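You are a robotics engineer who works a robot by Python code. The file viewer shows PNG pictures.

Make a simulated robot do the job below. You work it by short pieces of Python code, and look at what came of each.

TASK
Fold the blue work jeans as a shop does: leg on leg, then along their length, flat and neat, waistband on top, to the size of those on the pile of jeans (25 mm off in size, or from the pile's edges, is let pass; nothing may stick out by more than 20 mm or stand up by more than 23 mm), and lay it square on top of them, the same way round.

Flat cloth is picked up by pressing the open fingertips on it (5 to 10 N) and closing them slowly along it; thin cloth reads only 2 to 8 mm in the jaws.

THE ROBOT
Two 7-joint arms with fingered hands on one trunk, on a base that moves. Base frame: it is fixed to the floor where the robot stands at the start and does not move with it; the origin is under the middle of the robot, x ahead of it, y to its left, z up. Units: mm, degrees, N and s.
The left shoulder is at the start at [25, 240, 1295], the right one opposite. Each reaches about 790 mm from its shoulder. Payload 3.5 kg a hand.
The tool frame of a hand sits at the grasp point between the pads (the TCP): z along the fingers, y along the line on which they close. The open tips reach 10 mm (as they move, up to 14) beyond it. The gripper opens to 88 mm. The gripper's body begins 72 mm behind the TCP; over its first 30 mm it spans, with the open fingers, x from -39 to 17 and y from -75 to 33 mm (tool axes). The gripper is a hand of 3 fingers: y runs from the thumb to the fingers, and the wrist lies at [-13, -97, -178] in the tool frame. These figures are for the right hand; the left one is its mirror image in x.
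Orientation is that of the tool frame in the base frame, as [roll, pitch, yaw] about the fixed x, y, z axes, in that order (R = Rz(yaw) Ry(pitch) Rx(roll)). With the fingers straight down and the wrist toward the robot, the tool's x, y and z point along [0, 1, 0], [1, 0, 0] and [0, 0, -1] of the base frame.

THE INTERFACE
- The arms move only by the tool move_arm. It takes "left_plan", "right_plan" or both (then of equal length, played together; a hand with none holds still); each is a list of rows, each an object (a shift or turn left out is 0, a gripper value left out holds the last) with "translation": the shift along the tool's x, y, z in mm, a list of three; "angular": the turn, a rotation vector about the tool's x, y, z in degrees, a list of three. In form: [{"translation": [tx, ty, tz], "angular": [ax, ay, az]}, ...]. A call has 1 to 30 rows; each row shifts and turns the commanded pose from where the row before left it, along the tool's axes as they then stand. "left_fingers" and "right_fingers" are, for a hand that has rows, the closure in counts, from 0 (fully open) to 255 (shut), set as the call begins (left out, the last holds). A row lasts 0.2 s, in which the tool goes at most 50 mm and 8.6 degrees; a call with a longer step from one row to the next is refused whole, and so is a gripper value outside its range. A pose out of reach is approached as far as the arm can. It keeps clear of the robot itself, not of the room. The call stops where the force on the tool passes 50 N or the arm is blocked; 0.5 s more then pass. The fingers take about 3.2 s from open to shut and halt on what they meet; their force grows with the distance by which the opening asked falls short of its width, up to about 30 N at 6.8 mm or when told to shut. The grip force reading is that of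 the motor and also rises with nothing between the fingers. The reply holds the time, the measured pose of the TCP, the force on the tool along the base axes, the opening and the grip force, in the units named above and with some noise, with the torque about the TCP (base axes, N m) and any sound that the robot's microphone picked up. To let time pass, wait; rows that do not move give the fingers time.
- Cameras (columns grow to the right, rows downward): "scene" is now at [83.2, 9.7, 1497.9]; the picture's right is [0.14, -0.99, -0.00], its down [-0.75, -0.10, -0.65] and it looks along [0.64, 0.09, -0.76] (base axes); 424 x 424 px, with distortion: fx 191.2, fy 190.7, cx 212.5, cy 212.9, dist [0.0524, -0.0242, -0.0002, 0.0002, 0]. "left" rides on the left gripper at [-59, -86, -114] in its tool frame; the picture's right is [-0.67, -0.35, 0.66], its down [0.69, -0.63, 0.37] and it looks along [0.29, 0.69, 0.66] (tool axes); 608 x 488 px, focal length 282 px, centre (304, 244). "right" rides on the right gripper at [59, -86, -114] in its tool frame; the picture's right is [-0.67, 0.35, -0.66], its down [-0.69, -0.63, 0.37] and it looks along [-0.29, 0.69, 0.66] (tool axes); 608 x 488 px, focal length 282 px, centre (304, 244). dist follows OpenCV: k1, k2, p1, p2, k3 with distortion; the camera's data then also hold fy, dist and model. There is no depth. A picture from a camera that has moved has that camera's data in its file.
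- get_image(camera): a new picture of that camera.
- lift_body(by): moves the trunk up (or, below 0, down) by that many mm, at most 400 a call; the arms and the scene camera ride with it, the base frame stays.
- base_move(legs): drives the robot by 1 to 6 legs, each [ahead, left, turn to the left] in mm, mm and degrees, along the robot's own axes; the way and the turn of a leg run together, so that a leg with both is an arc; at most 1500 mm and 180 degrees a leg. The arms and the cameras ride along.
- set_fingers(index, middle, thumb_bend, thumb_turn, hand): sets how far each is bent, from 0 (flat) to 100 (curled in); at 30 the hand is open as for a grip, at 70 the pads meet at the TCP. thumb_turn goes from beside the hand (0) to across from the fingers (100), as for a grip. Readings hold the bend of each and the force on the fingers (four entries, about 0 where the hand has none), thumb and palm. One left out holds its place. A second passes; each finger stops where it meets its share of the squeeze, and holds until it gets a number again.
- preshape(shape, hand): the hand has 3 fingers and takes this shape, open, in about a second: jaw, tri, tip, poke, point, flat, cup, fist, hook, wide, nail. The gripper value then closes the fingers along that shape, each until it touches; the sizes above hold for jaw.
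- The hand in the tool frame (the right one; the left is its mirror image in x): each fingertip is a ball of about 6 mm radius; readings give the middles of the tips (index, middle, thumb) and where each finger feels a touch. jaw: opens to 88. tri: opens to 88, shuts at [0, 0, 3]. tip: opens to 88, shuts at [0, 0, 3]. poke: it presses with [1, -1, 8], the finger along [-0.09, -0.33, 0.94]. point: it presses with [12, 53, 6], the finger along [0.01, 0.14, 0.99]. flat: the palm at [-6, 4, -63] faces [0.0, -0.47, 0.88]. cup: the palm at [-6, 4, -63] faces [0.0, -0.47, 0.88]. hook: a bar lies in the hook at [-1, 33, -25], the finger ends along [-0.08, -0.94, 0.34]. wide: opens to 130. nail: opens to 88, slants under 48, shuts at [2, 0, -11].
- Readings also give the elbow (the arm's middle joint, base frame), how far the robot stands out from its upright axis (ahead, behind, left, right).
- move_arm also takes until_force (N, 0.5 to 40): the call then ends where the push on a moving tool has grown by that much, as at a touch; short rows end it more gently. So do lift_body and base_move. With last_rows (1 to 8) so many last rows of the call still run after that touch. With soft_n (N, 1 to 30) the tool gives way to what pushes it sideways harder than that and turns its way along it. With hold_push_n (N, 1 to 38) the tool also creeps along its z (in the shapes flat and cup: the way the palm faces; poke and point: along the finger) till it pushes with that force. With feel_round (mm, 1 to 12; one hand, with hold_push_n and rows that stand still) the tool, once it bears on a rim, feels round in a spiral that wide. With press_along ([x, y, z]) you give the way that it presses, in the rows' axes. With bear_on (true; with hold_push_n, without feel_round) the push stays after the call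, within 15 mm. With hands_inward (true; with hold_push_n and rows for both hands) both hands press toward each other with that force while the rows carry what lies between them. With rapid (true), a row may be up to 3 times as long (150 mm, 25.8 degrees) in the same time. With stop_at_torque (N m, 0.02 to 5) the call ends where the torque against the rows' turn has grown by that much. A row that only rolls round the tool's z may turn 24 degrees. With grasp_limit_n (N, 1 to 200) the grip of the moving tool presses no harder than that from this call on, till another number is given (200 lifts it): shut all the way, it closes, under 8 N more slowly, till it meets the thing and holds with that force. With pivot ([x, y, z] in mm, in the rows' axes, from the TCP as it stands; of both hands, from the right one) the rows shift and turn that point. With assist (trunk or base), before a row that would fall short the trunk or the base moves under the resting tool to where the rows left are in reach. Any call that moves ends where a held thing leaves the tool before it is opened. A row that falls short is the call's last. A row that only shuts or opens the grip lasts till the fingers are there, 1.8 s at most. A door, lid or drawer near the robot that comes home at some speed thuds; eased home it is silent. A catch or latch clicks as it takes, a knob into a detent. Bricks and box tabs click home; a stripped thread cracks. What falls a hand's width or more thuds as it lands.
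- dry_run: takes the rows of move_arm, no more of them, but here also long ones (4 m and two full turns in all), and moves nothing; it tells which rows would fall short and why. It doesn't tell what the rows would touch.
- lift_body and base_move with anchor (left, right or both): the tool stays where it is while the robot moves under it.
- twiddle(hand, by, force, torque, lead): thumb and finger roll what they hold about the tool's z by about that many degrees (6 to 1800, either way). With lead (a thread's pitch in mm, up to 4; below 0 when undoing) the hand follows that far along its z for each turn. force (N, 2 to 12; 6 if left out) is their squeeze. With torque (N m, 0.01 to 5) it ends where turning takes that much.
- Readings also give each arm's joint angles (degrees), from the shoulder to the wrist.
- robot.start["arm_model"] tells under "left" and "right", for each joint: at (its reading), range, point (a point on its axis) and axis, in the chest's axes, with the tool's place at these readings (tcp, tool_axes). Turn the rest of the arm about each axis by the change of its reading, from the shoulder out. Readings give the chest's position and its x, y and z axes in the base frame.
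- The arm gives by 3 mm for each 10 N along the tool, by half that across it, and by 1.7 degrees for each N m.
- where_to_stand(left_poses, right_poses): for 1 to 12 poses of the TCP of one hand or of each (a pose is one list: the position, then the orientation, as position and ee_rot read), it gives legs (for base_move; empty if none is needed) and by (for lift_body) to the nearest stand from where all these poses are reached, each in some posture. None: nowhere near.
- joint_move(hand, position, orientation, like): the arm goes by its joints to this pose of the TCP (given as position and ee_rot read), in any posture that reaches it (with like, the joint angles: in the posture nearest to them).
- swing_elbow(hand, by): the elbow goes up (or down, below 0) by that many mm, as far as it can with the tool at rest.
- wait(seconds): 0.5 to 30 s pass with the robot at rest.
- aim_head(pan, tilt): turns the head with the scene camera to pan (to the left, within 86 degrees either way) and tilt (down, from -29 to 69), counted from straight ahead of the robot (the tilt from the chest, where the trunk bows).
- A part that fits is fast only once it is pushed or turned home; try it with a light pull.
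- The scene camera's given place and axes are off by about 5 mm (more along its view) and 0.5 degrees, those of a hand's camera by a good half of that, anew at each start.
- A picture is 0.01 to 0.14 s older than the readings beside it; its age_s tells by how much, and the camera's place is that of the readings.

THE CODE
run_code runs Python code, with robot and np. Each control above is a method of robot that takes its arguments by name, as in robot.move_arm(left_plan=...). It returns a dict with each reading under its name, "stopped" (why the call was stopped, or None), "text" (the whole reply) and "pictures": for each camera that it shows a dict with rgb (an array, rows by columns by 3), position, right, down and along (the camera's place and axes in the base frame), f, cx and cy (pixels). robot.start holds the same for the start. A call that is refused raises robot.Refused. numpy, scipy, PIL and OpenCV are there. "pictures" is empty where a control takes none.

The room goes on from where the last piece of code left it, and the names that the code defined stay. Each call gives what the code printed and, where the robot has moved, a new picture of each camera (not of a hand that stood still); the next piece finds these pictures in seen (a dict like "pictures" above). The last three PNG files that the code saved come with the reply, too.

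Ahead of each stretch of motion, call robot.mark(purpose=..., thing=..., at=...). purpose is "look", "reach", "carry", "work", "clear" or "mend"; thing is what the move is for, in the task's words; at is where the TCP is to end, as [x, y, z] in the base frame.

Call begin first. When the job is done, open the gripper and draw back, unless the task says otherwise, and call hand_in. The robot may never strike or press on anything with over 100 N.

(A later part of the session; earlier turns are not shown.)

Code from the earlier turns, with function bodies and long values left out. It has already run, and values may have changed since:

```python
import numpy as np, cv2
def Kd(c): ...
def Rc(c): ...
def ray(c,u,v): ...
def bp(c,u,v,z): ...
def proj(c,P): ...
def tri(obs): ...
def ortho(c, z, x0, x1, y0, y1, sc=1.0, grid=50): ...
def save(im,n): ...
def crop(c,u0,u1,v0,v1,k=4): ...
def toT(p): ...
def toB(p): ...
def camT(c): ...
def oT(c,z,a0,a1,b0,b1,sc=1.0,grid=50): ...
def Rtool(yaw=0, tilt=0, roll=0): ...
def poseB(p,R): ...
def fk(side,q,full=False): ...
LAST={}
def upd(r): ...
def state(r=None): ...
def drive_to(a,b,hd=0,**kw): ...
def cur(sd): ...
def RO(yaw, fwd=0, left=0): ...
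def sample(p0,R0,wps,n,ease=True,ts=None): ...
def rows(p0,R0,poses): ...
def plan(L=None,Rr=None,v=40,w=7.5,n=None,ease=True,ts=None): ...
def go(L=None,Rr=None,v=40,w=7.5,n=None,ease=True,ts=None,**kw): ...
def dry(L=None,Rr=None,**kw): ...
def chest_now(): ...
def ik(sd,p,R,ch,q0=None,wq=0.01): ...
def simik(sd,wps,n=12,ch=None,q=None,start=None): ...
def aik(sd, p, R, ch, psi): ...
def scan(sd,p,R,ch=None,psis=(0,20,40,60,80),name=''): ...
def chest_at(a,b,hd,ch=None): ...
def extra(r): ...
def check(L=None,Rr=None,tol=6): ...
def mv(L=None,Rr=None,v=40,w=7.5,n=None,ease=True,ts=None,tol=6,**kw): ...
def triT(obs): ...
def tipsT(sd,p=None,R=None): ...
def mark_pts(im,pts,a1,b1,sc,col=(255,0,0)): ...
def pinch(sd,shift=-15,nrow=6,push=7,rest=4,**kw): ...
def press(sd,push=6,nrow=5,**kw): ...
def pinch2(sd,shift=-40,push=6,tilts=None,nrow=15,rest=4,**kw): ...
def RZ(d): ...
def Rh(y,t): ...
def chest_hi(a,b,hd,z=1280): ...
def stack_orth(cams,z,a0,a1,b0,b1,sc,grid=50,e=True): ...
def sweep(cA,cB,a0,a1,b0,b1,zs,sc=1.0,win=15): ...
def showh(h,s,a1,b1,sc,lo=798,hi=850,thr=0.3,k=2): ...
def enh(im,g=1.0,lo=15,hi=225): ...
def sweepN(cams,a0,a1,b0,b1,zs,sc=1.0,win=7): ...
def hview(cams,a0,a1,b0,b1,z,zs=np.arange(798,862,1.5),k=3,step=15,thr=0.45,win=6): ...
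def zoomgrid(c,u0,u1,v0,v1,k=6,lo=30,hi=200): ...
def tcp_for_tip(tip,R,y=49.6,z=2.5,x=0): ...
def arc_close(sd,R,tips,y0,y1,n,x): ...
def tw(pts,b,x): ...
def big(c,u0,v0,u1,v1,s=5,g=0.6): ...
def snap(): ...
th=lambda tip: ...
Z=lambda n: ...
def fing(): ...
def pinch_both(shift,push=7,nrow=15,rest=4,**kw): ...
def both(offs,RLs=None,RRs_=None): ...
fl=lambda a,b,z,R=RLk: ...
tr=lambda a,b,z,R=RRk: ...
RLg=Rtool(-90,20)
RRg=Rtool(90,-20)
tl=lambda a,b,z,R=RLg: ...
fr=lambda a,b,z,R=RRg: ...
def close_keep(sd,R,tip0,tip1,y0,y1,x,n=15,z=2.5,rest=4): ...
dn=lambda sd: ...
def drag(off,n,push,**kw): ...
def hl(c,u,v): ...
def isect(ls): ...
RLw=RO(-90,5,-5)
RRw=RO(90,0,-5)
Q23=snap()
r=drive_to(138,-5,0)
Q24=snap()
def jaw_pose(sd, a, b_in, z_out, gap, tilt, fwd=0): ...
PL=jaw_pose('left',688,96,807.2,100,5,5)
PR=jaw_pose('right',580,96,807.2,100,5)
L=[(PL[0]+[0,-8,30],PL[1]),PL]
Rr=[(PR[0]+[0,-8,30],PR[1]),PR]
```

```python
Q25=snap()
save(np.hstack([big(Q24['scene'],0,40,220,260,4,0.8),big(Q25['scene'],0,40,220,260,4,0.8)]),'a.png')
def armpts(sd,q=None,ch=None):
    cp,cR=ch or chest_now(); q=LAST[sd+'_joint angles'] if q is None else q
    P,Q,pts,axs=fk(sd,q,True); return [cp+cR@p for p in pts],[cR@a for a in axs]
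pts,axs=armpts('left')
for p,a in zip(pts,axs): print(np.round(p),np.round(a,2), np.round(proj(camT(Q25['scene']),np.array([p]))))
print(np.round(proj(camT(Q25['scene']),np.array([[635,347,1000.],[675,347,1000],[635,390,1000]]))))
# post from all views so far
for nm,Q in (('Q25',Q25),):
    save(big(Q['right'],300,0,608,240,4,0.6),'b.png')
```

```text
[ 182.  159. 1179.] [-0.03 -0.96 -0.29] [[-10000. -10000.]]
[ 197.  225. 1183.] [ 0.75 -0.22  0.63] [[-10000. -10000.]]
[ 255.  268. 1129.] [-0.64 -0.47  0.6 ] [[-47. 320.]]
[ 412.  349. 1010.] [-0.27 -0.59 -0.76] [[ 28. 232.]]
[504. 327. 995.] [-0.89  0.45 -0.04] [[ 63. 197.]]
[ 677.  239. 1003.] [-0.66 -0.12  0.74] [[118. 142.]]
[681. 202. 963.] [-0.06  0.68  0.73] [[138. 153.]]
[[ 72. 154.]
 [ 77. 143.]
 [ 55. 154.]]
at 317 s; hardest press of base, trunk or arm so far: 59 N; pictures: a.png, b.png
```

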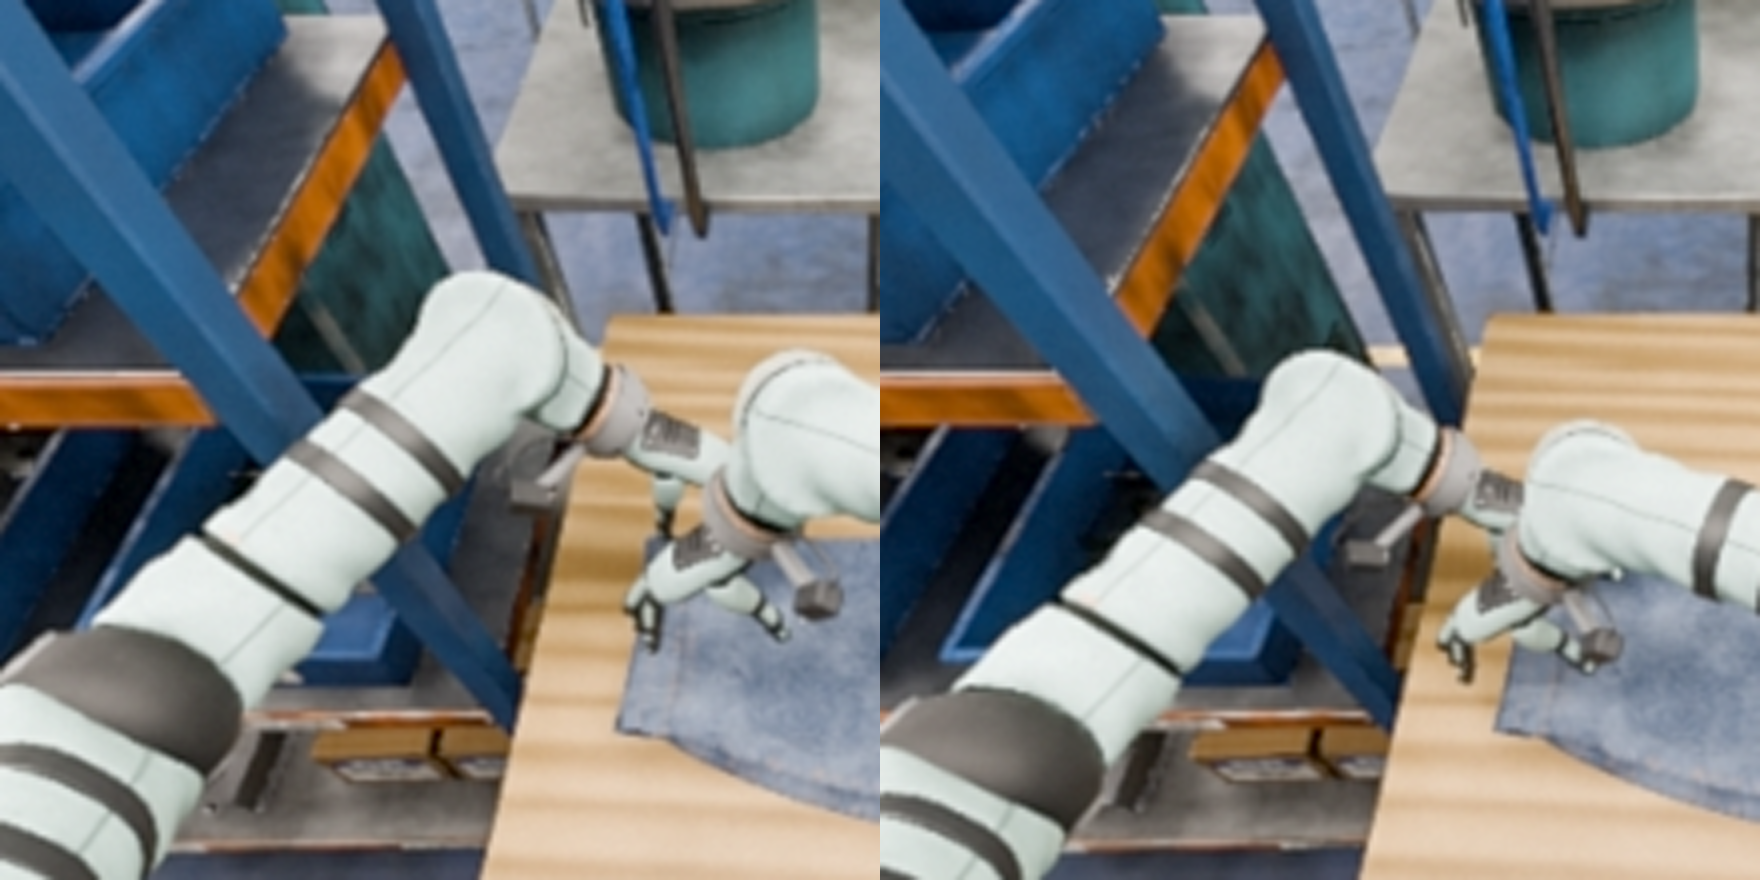

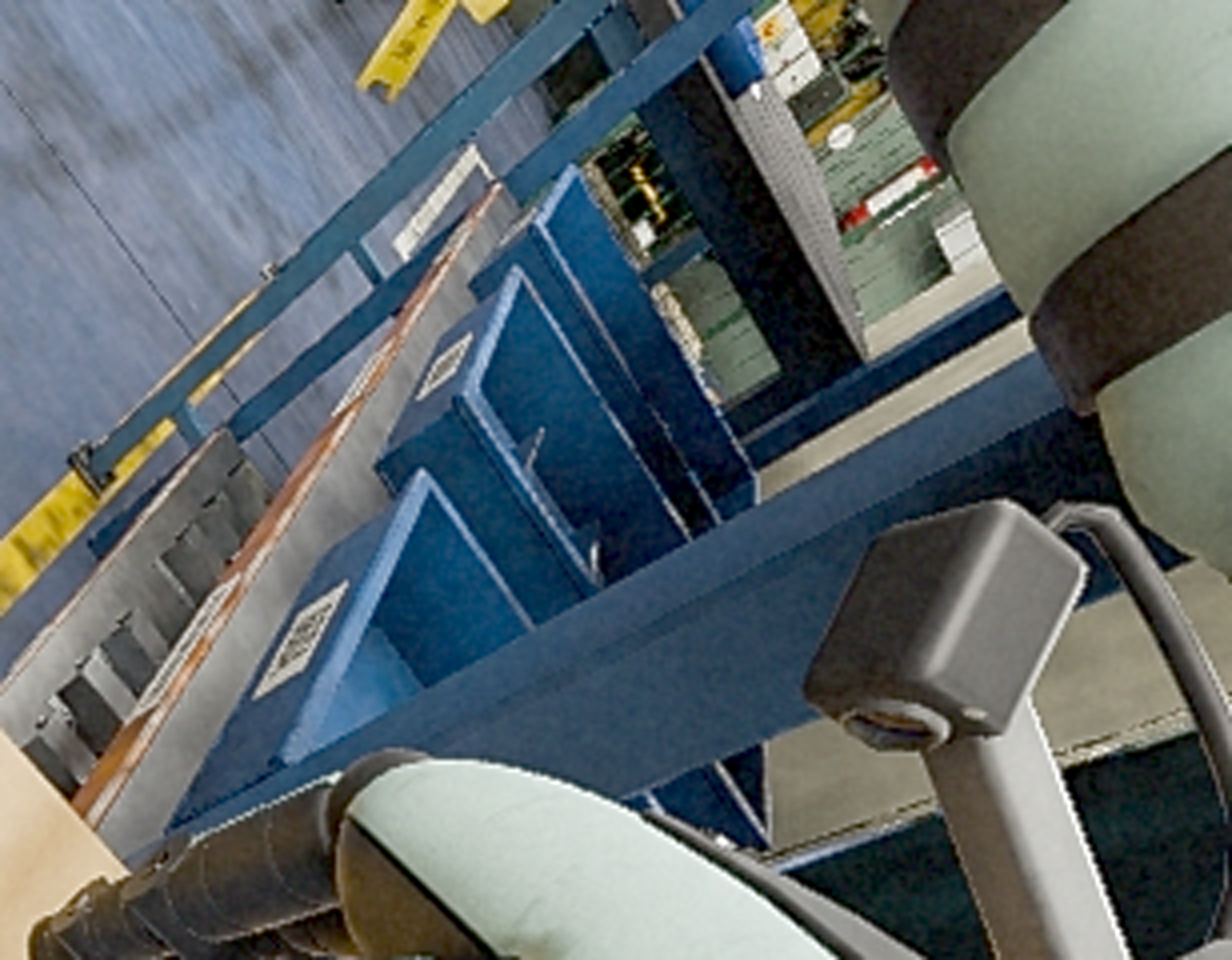

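```python
def jaw_pose(sd,a,b_in,z_out,gap,tilt,fwd=0):
    R=RO(-90 if sd=='left' else 90,fwd,-tilt)
    out=np.array([a,b_in+gap*np.cos(np.radians(tilt)),z_out])
    if sd=='left': p=tcp_for_tip(out,R,y=-gap/2,z=1.4+(100-gap)*0.02,x=0.3)
    else: p=tcp_for_tip(out,R,y=gap/2,z=1.9+(100-gap)*0.015,x=5.5)
    return p,R
def segd(p,A,B):
    p=np.array(p,float)[:2];A=A[:2];B=B[:2]; t=np.clip((p-A)@(B-A)/((B-A)@(B-A)),0,1); return np.linalg.norm(p-A-t*(B-A))
def simclear(sd,wps,corner,n=8):
    ch=chest_now(); q=LAST[sd+'_joint angles']
    for p,R in sample(*cur(sd),wps,n,False):
        q,e,el=ik(sd,p,R,ch,q,0.3); pts,_=armpts(sd,q,ch)
        print(sd,np.round(p),np.round(q),round(e,1),'elb',np.round(el),'wrist',np.round(pts[5]),'clear',round(min(segd(corner,pts[4],pts[5]),segd(corner,pts[3],pts[4]))))
PL=jaw_pose('left',664,92,807.2,85,7.5,33); PR=jaw_pose('right',562,92,807.2,85,4,20)
print(PL[0],PR[0])
L=[(np.array([668,116,838.]),RO(-90,20,-5)),(PL[0]+[0,-3,15],PL[1]),PL]; Rr=[(np.array([568,136,836.]),RO(90,12,-4)),(PR[0]+[0,0,15],PR[1]),PR]
simclear('left',L,[635,347]); simik('right',Rr,4)
dry(L,Rr,v=12,w=4)
```

```text
[662.82251247 134.30117612 813.99891186] [566.44151661 134.66698478 814.03316123]
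left [676. 119. 836.] [ 45.  35. -33.  76. 106. -80. -47.] 0.4 elb [ 401.  355. 1002.] wrist [ 661.  233. 1003.] clear 86
left [672. 117. 837.] [ 42.  36. -32.  81. 102. -76. -47.] 0.4 elb [390. 362. 995.] wrist [ 645.  230. 1003.] clear 94
left [669. 116. 838.] [ 39.  36. -31.  86.  97. -72. -48.] 0.3 elb [378. 368. 987.] wrist [ 629.  228. 1002.] clear 103
left [667. 116. 838.] [ 37.  37. -30.  89.  92. -69. -49.] 0.3 elb [366. 372. 980.] wrist [614. 229. 998.] clear 110
left [665. 120. 837.] [ 33.  37. -28.  92.  89. -66. -52.] 0.2 elb [352. 376. 972.] wrist [601. 234. 992.] clear 113
left [664. 126. 834.] [ 30.  37. -27.  94.  87. -62. -56.] 0.2 elb [338. 380. 964.] wrist [589. 241. 983.] clear 114
left [663. 131. 829.] [ 27.  36. -25.  95.  85. -58. -61.] 0.3 elb [324. 381. 956.] wrist [577. 247. 972.] clear 115
left [663. 134. 814.] [ 26.  35. -25.  93.  85. -57. -64.] 0.2 elb [319. 378. 951.] wrist [576. 251. 956.] clear 113
right [572. 138. 837.] [ 64.   7. -62.  73.  80. -70.  -3.] 0.6 [ 454. -209. 1028.]
right [568. 136. 836.] [ 62.   8. -64.  79.  71. -69.   0.] 0.5 [ 450. -220. 1020.]
right [567. 135. 832.] [ 61.   9. -65.  83.  62. -68.   3.] 0.4 [ 445. -226. 1012.]
right [566. 135. 814.] [ 59.   9. -67.  83.  57. -65.   2.] 0.2 [ 438. -226. 1002.]
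10 rows: every row is in reach
left fingertips at the last pose, as now bent (base frame): [[631.0, 208.0, 817.0], [643.0, 212.0, 824.0], [616.0, 307.0, 807.0]]
right fingertips at the last pose, as now bent (base frame): [[517.0, 287.0, 807.0], [531.0, 291.0, 811.0], [540.0, 191.0, 817.0]]
at 319 s; hardest press of base, trunk or arm so far: 59 N; pictures: scene
```

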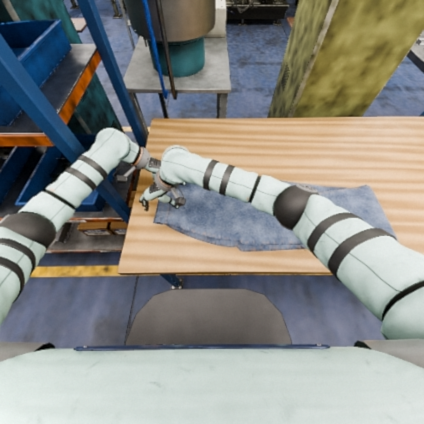

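```python
robot.mark(purpose='mend',thing='waistband of the blue work jeans',at=[float(x) for x in toB([615,134,814])])
mv(L[:2],Rr[:2],v=10,w=3.5,left_fingers=40,right_fingers=40); fing()
pts,_=armpts('left'); print('clear',segd([635,347],pts[4],pts[5]))
Q26=snap()
save(np.hstack([big(Q26['scene'],0,40,220,260,4,0.8)[:732],cv2.resize(enh(Q26['right']['rgb']),None,fx=1.5,fy=1.5)]),'a.png')
```

```text
left T [662.7 131.3 830.3] y [ 0.   -0.99  0.13] z [ 0.54 -0.11 -0.83] F [-1.1 -1.2 -0.6] open 73.1 grip 0.1 q [27.2, 37.2, -25.9, 95.7, 85.0, -57.4, -60.2] elb [321. 383. 960.]
right T [566.3 134.4 829.6] y [ 0.    1.   -0.08] z [ 0.34 -0.07 -0.94] F [ 0.4 -1.4 -1.2] open 77.9 grip 0.1 q [61.0, 9.2, -67.0, 84.4, 59.5, -67.1, 4.6] elb [ 443. -229. 1013.]
t 322.1 base T [141.5 -17.4] 0.1 chest T [ 142.6  -15.1 1182.1] chest z ax [0.106 0.001 0.994] out [540.0, 260.0, 480.0, 300.0] trunk [-258.0, 196.0] stopped None
left [36.0, 36.0, 38.0, 98.0] [0.1, 0.0, 0.0, 0.0, 0.0, 0.1] [[659.9, 88.4, 830.5], [672.2, 87.6, 838.3], [664.3, 175.1, 823.6]]
right [36.0, 37.0, 35.0, 98.0] [0.0, 0.0, 0.1, 0.0, 0.0, 0.1] [[564.1, 174.9, 819.6], [576.9, 175.9, 826.0], [566.7, 91.6, 830.1]]
clear 115.82500944703143
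at 322 s; hardest press of base, trunk or arm so far: 59 N; pictures: scene, right, left, a.png
```

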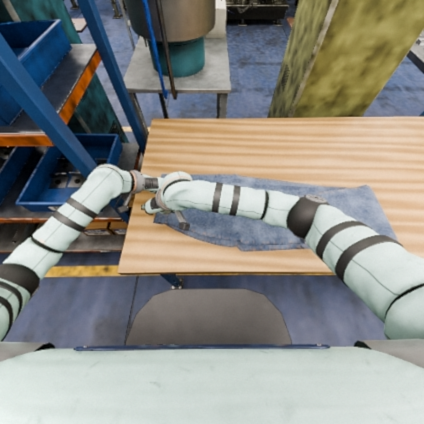

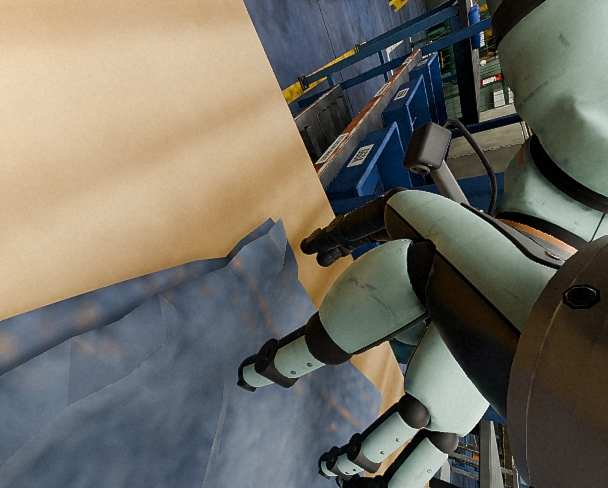

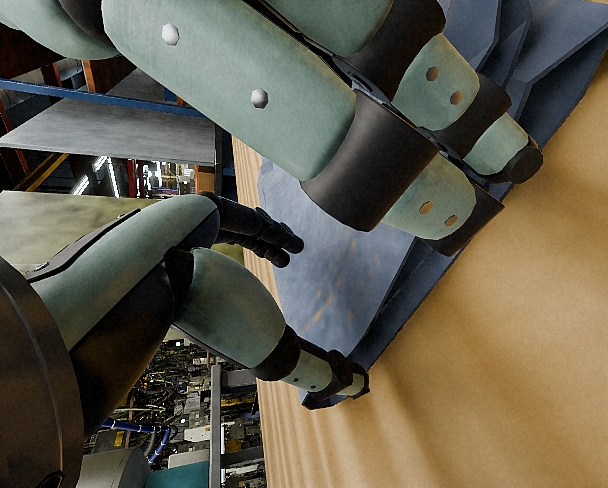

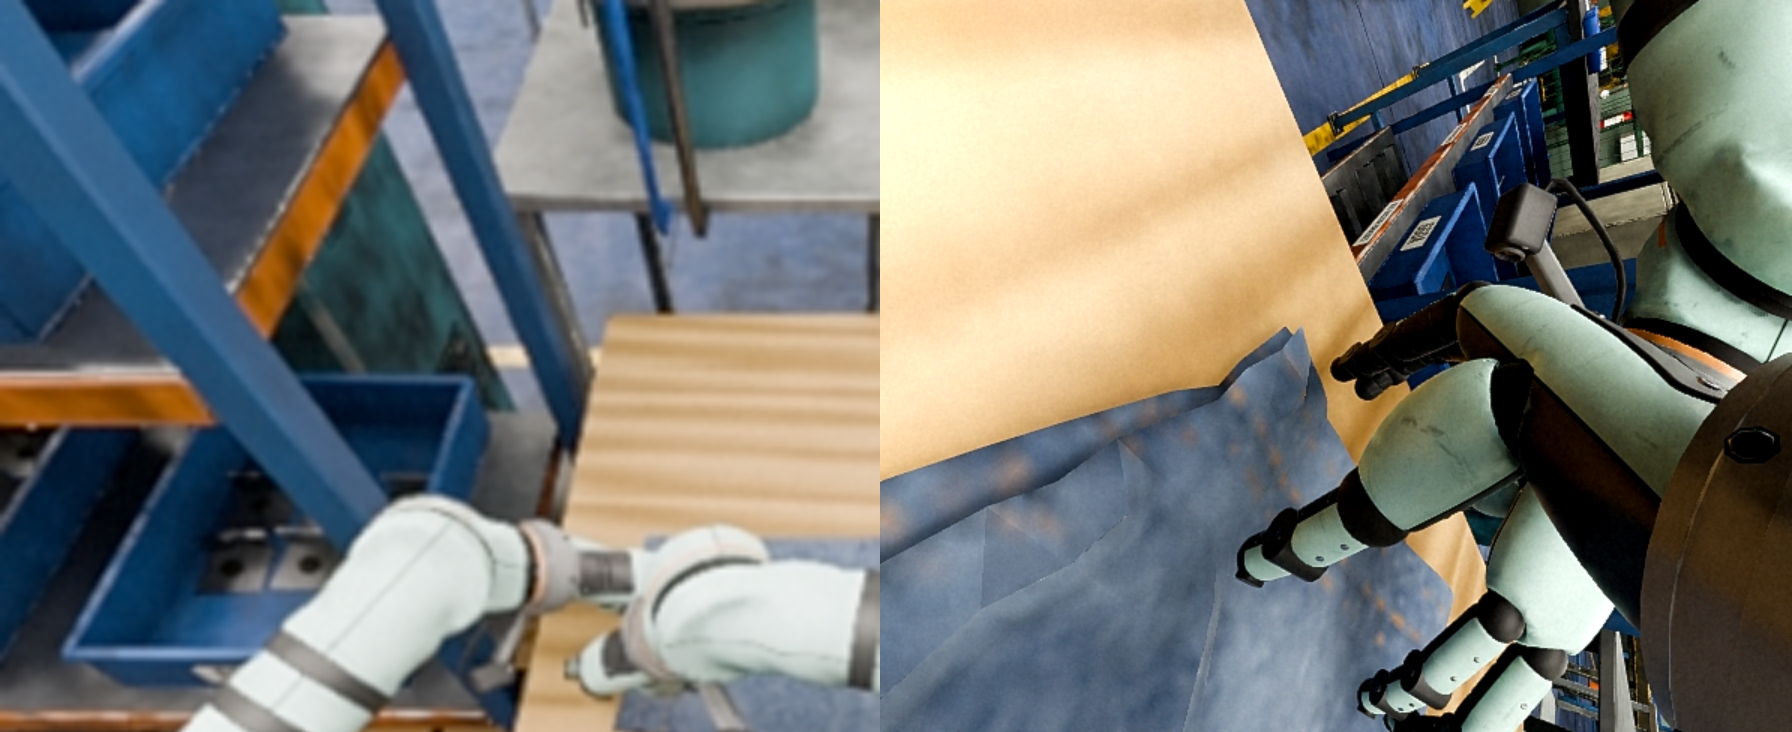

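```python
pL,RL_=cur('left'); pR,RR_=cur('right')
mv([(pL+[1,2,-16.2],RL_)],[(pR+[1,1,-12.2],RR_)],n=4); fing()
robot.mark(purpose='work',thing='pinch up the waistband of the blue work jeans',at=[float(x) for x in toB([615,102,812])])
n=12; pl={}
for sd,a,t0,t1,fw in (('left',665,7.5,14,33),('right',564,4,9,20)):
    ps=[]
    for i in range(n):
        u=(i+1)/n; ps.append(jaw_pose(sd,a,91,807.4+2.0*u*u+(1.2 if sd=='right' else 0),85-64*u,t0+(t1-t0)*u,fw))
    pl[sd+'_plan']=rows(*cur(sd),ps)+Z(4)
print(robot.dry_run(**pl)['text'][:60])
r=upd(robot.move_arm(**pl,left_fingers=255,right_fingers=255)); extra(r); state(); fing()
Q27=snap()
save(np.hstack([big(Q27['right'],150,170,450,470,3,0.65),big(Q27['left'],220,120,520,420,3,0.65)]),'b.png')
```

```text
!! left_touch: [-, -, [-1.8, -48.6, 7.7]]
left T [662.1 132.8 814.7] y [ 0.01 -0.99  0.13] z [ 0.55 -0.1  -0.83] F [-0.4 -1.6  3.4] open 73.0 grip 0.0 q [26.4, 36.2, -26.2, 93.4, 85.0, -55.9, -63.5] elb [318. 378. 955.]
right T [566.1 135.7 817.4] y [-0.    1.   -0.08] z [ 0.34 -0.07 -0.94] F [-0.  -0.6  0.1] open 77.9 grip 0.1 q [60.1, 8.4, -67.7, 82.4, 58.3, -65.1, 3.2] elb [ 440. -226. 1009.]
t 323.3 base T [141.5 -17.4] 0.1 chest T [ 141.8  -15.3 1182.2] chest z ax [0.105 0.001 0.995] out [540.0, 260.0, 470.0, 300.0] trunk [-258.0, 196.0] stopped None
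left [36.0, 36.0, 38.0, 99.0] [0.1, 0.1, 0.0, 0.0, 3.1, 0.0] [[659.3, 89.9, 814.8], [671.6, 89.1, 822.6], [663.9, 176.8, 807.2]]
right [36.0, 37.0, 35.0, 98.0] [0.0, 0.0, 0.0, 0.1, 0.1, 0.0] [[563.2, 175.1, 808.4], [576.7, 177.2, 813.8], [566.6, 92.9, 817.9]]
every row is in reach
left fingertips at the last pose, as n
left T [663.4 101.7 816.7] y [-0.   -0.97  0.25] z [ 0.55 -0.21 -0.81] F [ 0.1 -0.1 10.2] open 0.0 grip 30.2 q [26.3, 32.4, -25.8, 91.0, 89.1, -52.6, -68.4] elb [319. 361. 945.]
right T [568.6 102.1 817.1] y [ 0.    0.99 -0.15] z [ 0.34 -0.14 -0.93] F [1.  1.2 0.8] open 22.2 grip 0.0 q [60.4, 12.6, -68.3, 86.5, 61.1, -70.0, 4.6] elb [ 445. -246. 1014.]
t 327.0 base T [141.5 -17.4] 0.1 chest T [ 141.   -15.5 1182.2] chest z ax [0.105 0.001 0.995] out [540.0, 260.0, 460.0, 310.0] trunk [-258.0, 196.0] stopped None
left [70.0, 71.0, 62.0, 100.0] [0.0, 0.0, 0.0, 0.0, 0.0, 0.1] [[661.1, 98.6, 813.1], [674.3, 101.7, 818.5], [666.3, 117.3, 810.1]]
right [32.0, 71.0, 65.0, 100.0] [0.3, 0.0, 0.1, 0.1, 0.1, 0.1] [[565.3, 146.6, 805.6], [580.0, 102.8, 816.4], [569.5, 87.9, 816.3]]
at 327 s; hardest press of base, trunk or arm so far: 59 N; pictures: scene, right, left, b.png
```

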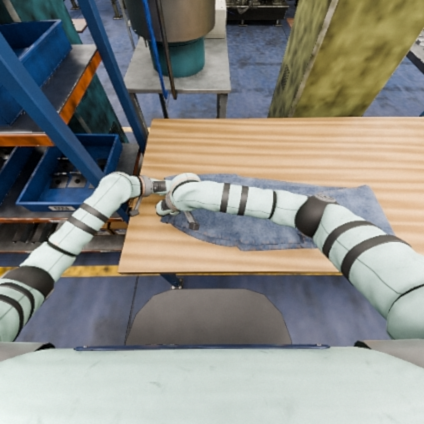

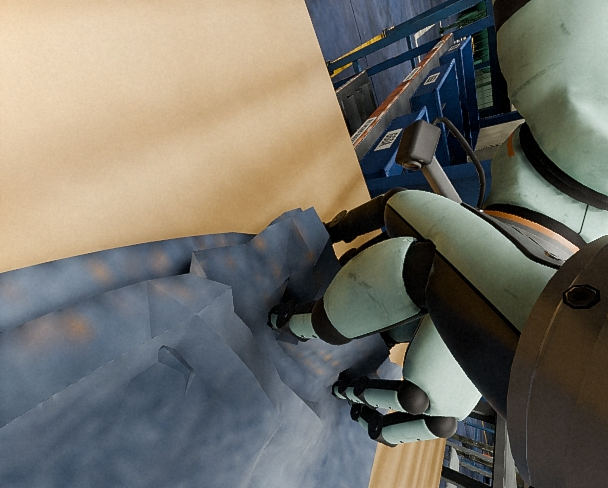

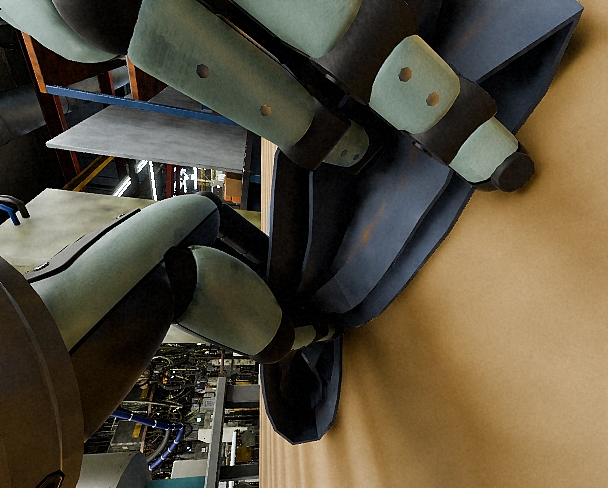

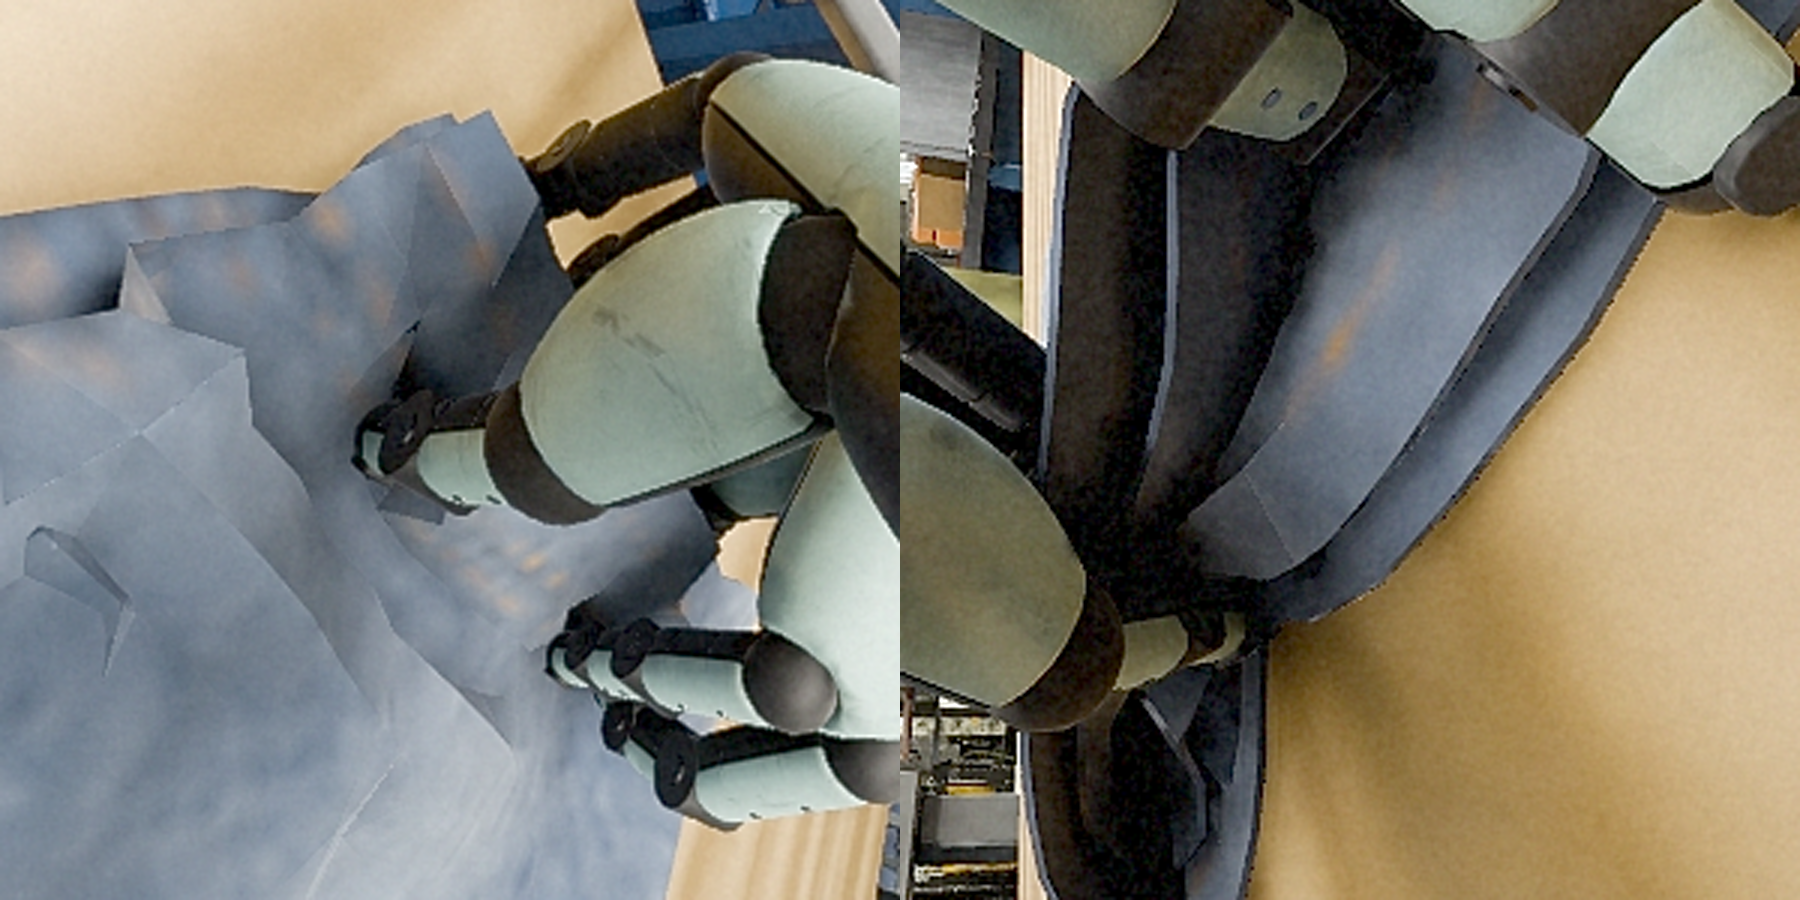

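```python
robot.mark(purpose='mend',thing='waistband of the blue work jeans',at=[float(x) for x in toB([562,118,812])])
P_=jaw_pose('right',556,78,812.5,82,3,6)
mv(None,[(cur('right')[0]+[-1,6,5],RO(90,16,-7)),P_],n=12,ease=False,right_fingers=50); fing()
tp=tipsT('right'); dz=min(tp[0,2],tp[1,2])-807.8; print(dz)
p,R=cur('right'); mv(None,[(p-[0,0,dz],R)],n=2); fing()
Q28=snap()
save(np.hstack([big(Q28['right'],150,140,450,440,3,0.65),big(Q28['left'],250,60,608,360,3,0.65)]),'b.png')
```

```text
left T [664.  101.8 816.8] y [-0.   -0.97  0.24] z [ 0.55 -0.21 -0.81] F [ 1.2 -0.7  9.8] open 0.0 grip 30.3 q [26.4, 32.4, -25.8, 91.0, 89.0, -52.6, -68.4] elb [319. 362. 945.]
right T [560.7 119.  817.1] y [ 0.    1.   -0.06] z [ 0.1  -0.06 -0.99] F [ 0.1 -1.9 -0.6] open 70.1 grip 0.1 q [60.9, 10.3, -64.0, 78.0, 77.5, -67.0, -3.0] elb [ 445. -234. 1015.]
t 330.0 base T [141.5 -17.4] 0.1 chest T [ 141.4  -15.5 1182.2] chest z ax [0.105 0.001 0.995] out [550.0, 260.0, 460.0, 300.0] trunk [-258.0, 196.0] stopped None
left [70.0, 71.0, 63.0, 100.0] [0.1, 0.0, 0.0, 0.0, 0.0, 0.0] [[659.9, 98.8, 811.3], [673.7, 102.5, 818.6], [666.9, 117.4, 810.2]]
right [38.0, 37.0, 39.0, 98.0] [0.0, 0.0, 0.0, 0.0, 0.0, 0.1] [[556.2, 159.3, 810.5], [569.4, 160.2, 813.1], [559.7, 76.8, 817.1]]
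2.665982657540326
left T [664.  101.8 816.9] y [-0.   -0.97  0.24] z [ 0.55 -0.21 -0.81] F [ 1.2 -0.6  9.8] open 0.0 grip 30.4 q [26.4, 32.4, -25.8, 91.0, 89.0, -52.6, -68.4] elb [319. 362. 945.]
right T [560.8 119.4 814.7] y [ 0.    1.   -0.06] z [ 0.1  -0.06 -0.99] F [ 0.3 -1.5  0.7] open 70.1 grip 0.2 q [60.7, 10.1, -64.1, 77.6, 77.4, -66.7, -3.4] elb [ 445. -233. 1015.]
t 330.7 base T [141.5 -17.4] 0.1 chest T [ 141.4  -15.5 1182.2] chest z ax [0.105 0.001 0.995] out [550.0, 260.0, 460.0, 300.0] trunk [-258.0, 196.0] stopped None
left [70.0, 71.0, 63.0, 100.0] [0.0, 0.0, 0.0, 0.0, 0.0, 0.1] [[659.9, 98.8, 811.4], [673.7, 102.5, 818.7], [666.9, 117.4, 810.3]]
right [38.0, 37.0, 39.0, 98.0] [0.0, 0.0, 0.0, 0.1, 0.0, 0.1] [[556.2, 159.7, 808.1], [569.4, 160.6, 810.7], [559.9, 77.2, 814.7]]
at 331 s; hardest press of base, trunk or arm so far: 59 N; pictures: scene, right, b.png
```

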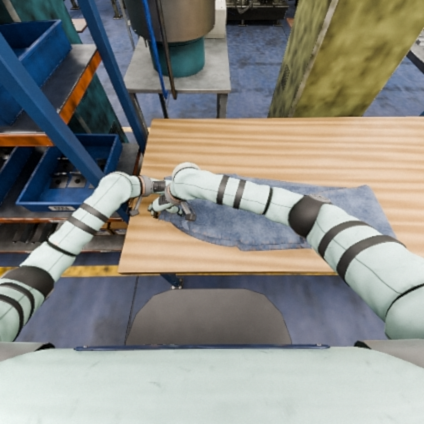

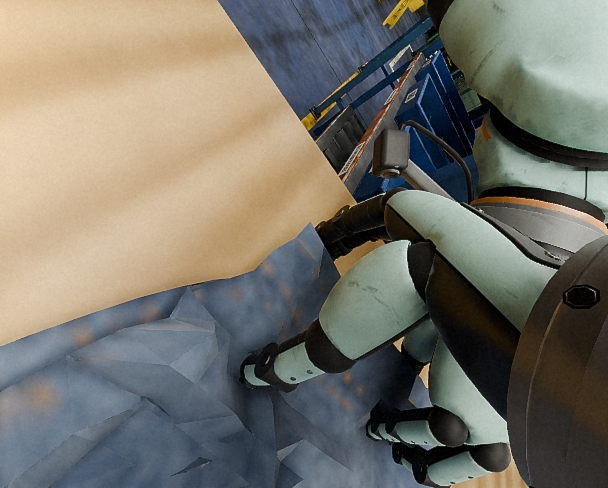

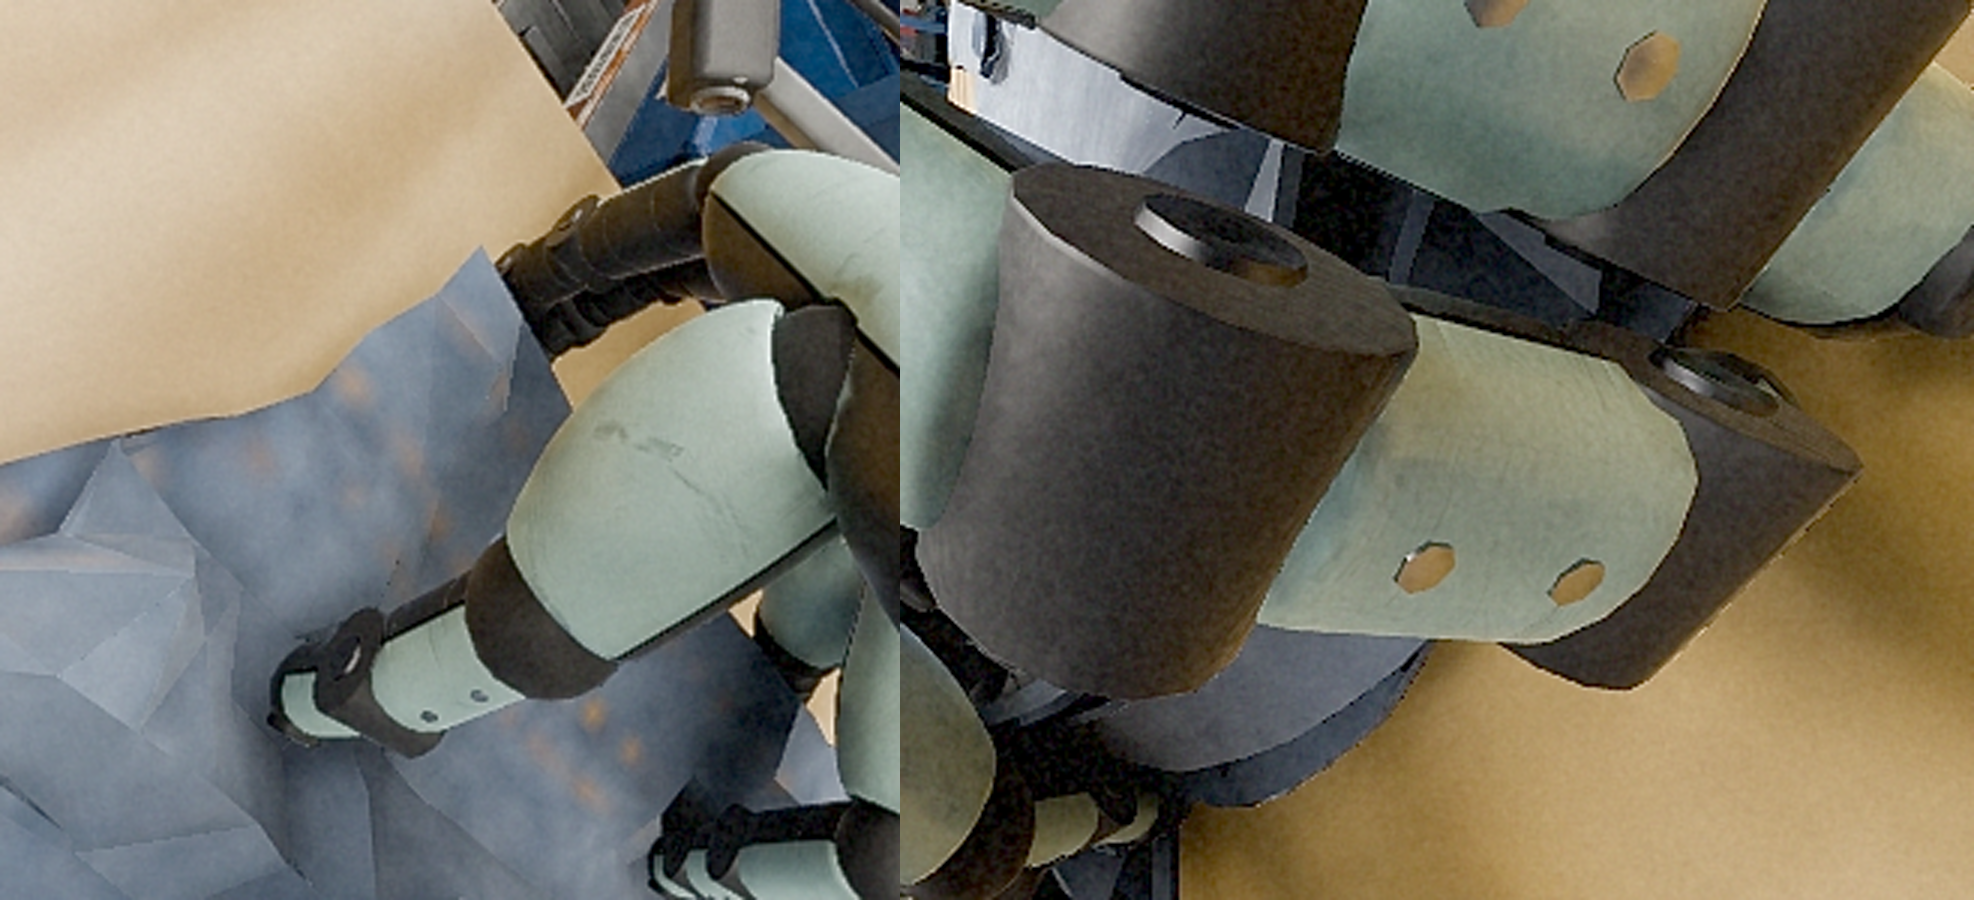

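```python
print(LAST['right_fingertips'])
def zarc(gap): return 1.9+3.6*(1-((gap-54)/46.)**2)
n=12; ps=[]
for i in range(n):
    u=(i+1)/n; gap=83-63*u; t=np.interp(u,[0,.15,.6,1],[3.4,2.2,3.6,7]); R=RO(90,np.interp(u,[0,.3,1],[6,3,3]),-t)
    ps.append((tcp_for_tip([556,77+gap,808.1+1.2*u*u],R,y=gap/2,z=zarc(gap),x=5.5),R))
r=upd(robot.move_arm(right_plan=rows(*cur('right'),ps)+Z(4),right_fingers=255)); extra(r); state(); fing()
Q29=snap()
save(np.hstack([big(Q29['right'],150,140,450,440,3,0.65),big(Q29['left'],250,60,608,360,3,0.65)]),'b.png')
```

```text
[[5.0, 40.6, 3.9], [-8.4, 41.4, 2.6], [1.1, -42.1, 2.2]]
left T [663.9 101.8 816.9] y [-0.   -0.97  0.25] z [ 0.55 -0.21 -0.81] F [ 1.1 -0.6  9.9] open 0.0 grip 29.7 q [26.4, 32.4, -25.8, 91.0, 89.0, -52.6, -68.4] elb [319. 362. 945.]
right T [562.1  87.4 814.8] y [-0.    0.99 -0.12] z [ 0.05 -0.12 -0.99] F [1.9 0.4 3. ] open 0.0 grip 30.8 q [61.4, 13.9, -64.4, 79.7, 82.8, -71.4, -2.2] elb [ 450. -252. 1021.]
t 334.4 base T [141.5 -17.4] 0.1 chest T [ 141.3  -15.5 1182.2] chest z ax [0.105 0.001 0.995] out [550.0, 260.0, 460.0, 310.0] trunk [-258.0, 196.0] stopped None
left [70.0, 71.0, 63.0, 100.0] [0.0, 0.0, 0.0, 0.0, 0.0, 0.1] [[659.8, 98.9, 811.4], [673.6, 102.5, 818.6], [666.8, 117.4, 810.3]]
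right [70.0, 70.0, 69.0, 100.0] [0.0, 0.1, 0.0, 0.0, 0.0, 0.0] [[557.3, 88.8, 811.4], [572.1, 90.5, 810.2], [562.2, 73.4, 813.1]]
at 334 s; hardest press of base, trunk or arm so far: 59 N; pictures: scene, right, b.png
```

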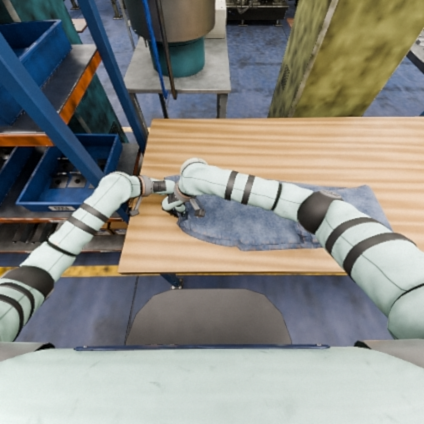

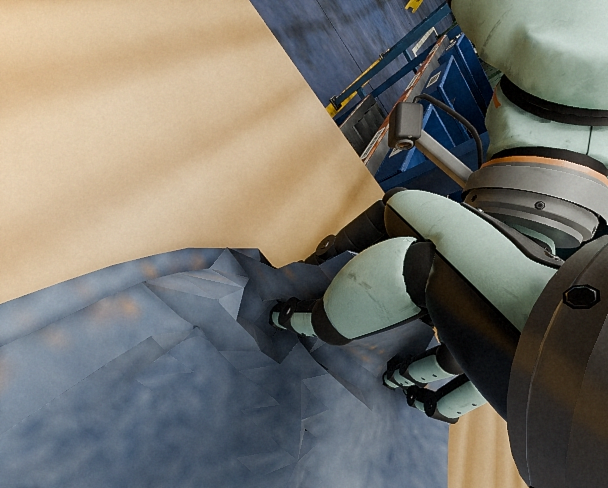

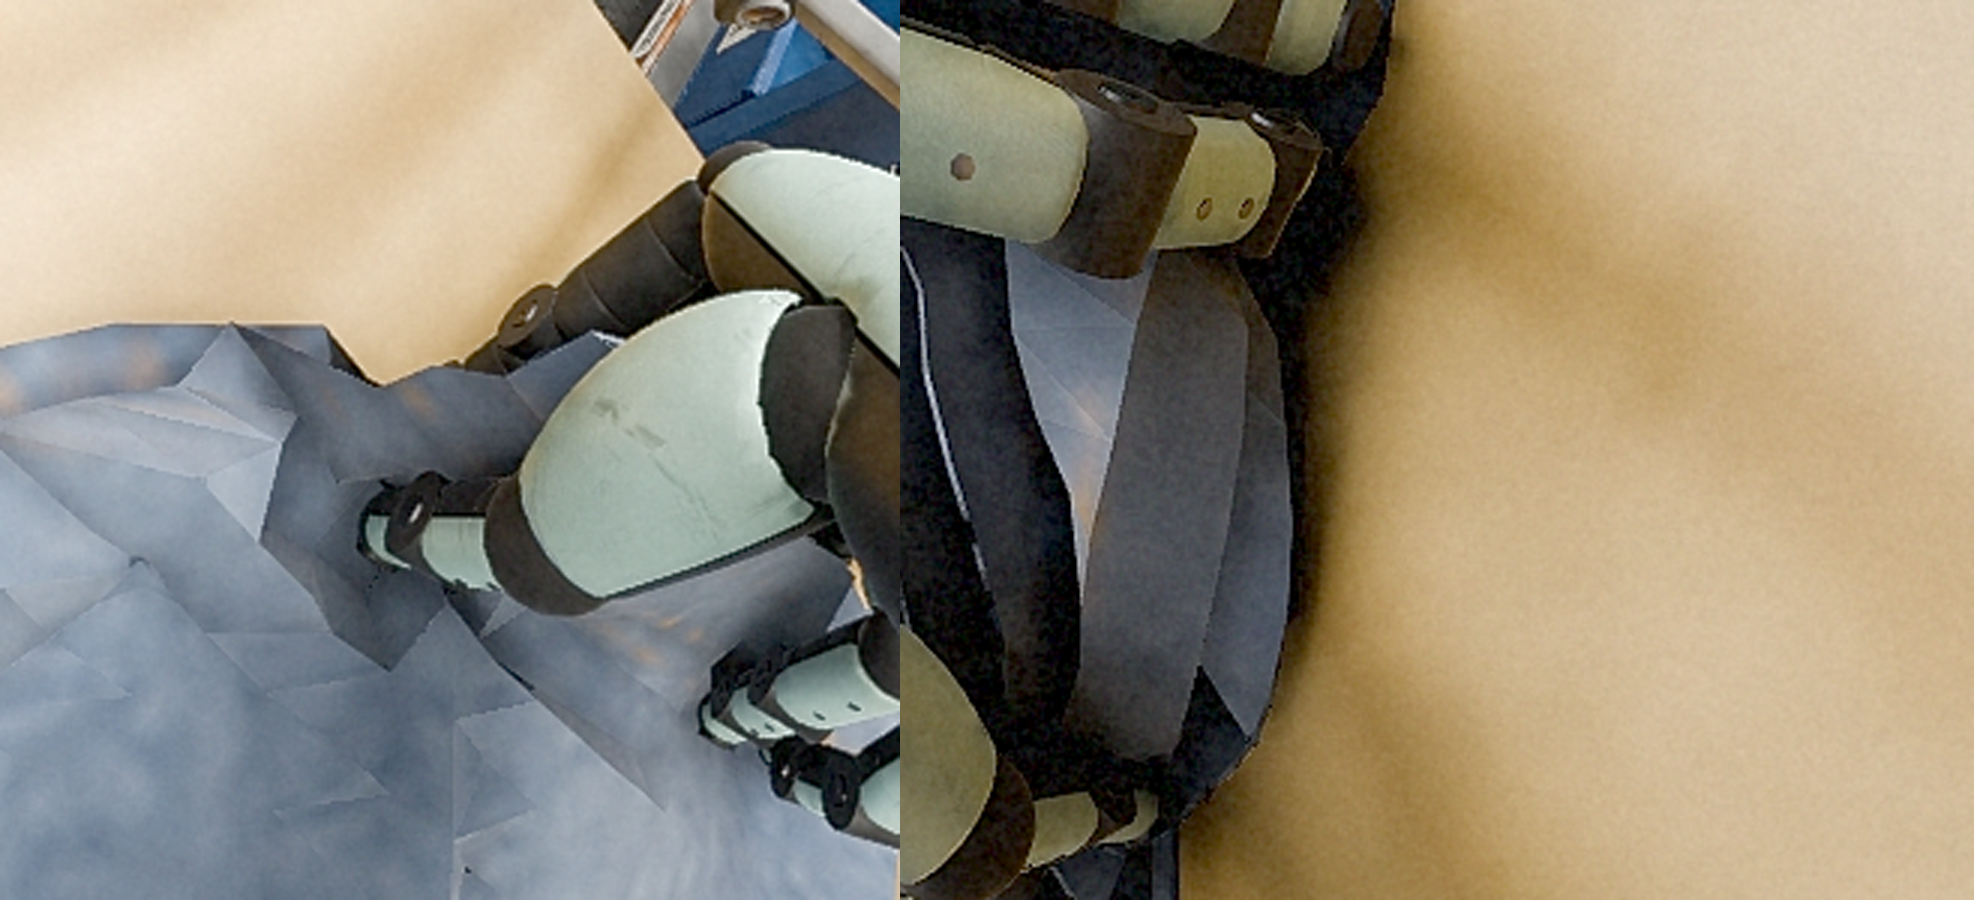

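```python
robot.mark(purpose='work',thing='fold the waist of the blue work jeans over',at=[float(x) for x in toB([615,-505,855])])
pL,RL_=cur('left'); pR,RR_=cur('right')
RLa=RO(-90,30,-6); RRa=RO(90,3,-6)
L=[(pL+[0,-6,30],RL_),(np.array([665,50,935.]),RO(-90,31,-10)),(np.array([665,-8,1012.]),RLa)]
Rr=[(pR+[0,-5,29],RR_),(np.array([562,38,928.]),RR_),(np.array([562,-16,1003.]),RRa)]
simclear('left',L,[635,347],5); simik('right',Rr,3)
mv(L,Rr,v=22); fing()
Q30=snap()
save(np.hstack([enh(Q30['left']['rgb']),enh(Q30['right']['rgb'])]),'a.png')
```

```text
left [664.  90. 864.] [ 30.  34. -26.  97.  86. -57. -56.] 0.8 elb [335. 369. 958.] wrist [579. 221. 993.] clear 135
left [665.  70. 903.] [ 35.  35. -28. 101.  82. -62. -44.] 0.7 elb [359. 366. 972.] wrist [ 582.  197. 1038.] clear 148
left [665.  46. 941.] [ 41.  34. -30. 104.  81. -68. -33.] 0.6 elb [386. 356. 990.] wrist [ 585.  169. 1081.] clear 156
left [665.  21. 977.] [ 48.  33. -32. 105.  81. -74. -23.] 0.5 elb [ 414.  341. 1011.] wrist [ 586.  139. 1122.] clear 160
left [ 665.   -8. 1012.] [ 56.  31. -34. 104.  81. -79. -15.] 0.5 elb [ 442.  320. 1037.] wrist [ 587.  105. 1161.] clear 158
right [562.  65. 884.] [ 66.  21. -62.  90.  90. -78.   5.] 0.6 [ 469. -279. 1056.]
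right [562.  26. 946.] [ 71.  30. -59. 100. 100. -83.  10.] 0.5 [ 477. -319. 1093.]
right [ 562.  -16. 1003.] [ 74.  40. -55. 106. 110. -86.  11.] 0.4 [ 475. -359. 1129.]
left T [ 665.    -8.1 1007.6] y [ 0.   -0.99  0.1 ] z [ 0.5  -0.09 -0.86] F [ 1.7  0.2 -2.1] open 0.0 grip 29.7 q [55.9, 31.7, -34.4, 104.6, 81.5, -79.6, -14.1] elb [ 441.  321. 1037.]
right T [ 562.4  -15.9 1002.2] y [ 0.01  0.99 -0.11] z [ 0.05 -0.11 -0.99] F [ 0.3 -0.5 -2.6] open 0.0 grip 29.5 q [74.2, 39.5, -54.6, 106.9, 109.9, -86.8, 12.3] elb [ 476. -359. 1130.]
t 338.3 base T [141.5 -17.4] 0.1 chest T [ 143.8  -16.4 1181.6] chest z ax [ 0.107 -0.     0.994] out [550.0, 260.0, 410.0, 410.0] trunk [-258.0, 196.0] stopped None
left [70.0, 71.0, 63.0, 100.0] [0.1, 0.0, 0.1, 0.0, 0.0, 0.0] [[661.3, -9.4, 1001.8], [676.6, -8.7, 1008.5], [667.3, 6.8, 1004.3]]
right [70.0, 70.0, 68.0, 100.0] [0.0, 0.0, 0.0, 0.1, 0.0, 0.0] [[557.5, -14.3, 998.9], [573.1, -14.7, 997.5], [561.9, -27.2, 1000.8]]
at 338 s; hardest press of base, trunk or arm so far: 59 N; pictures: scene, right, left, a.png
```

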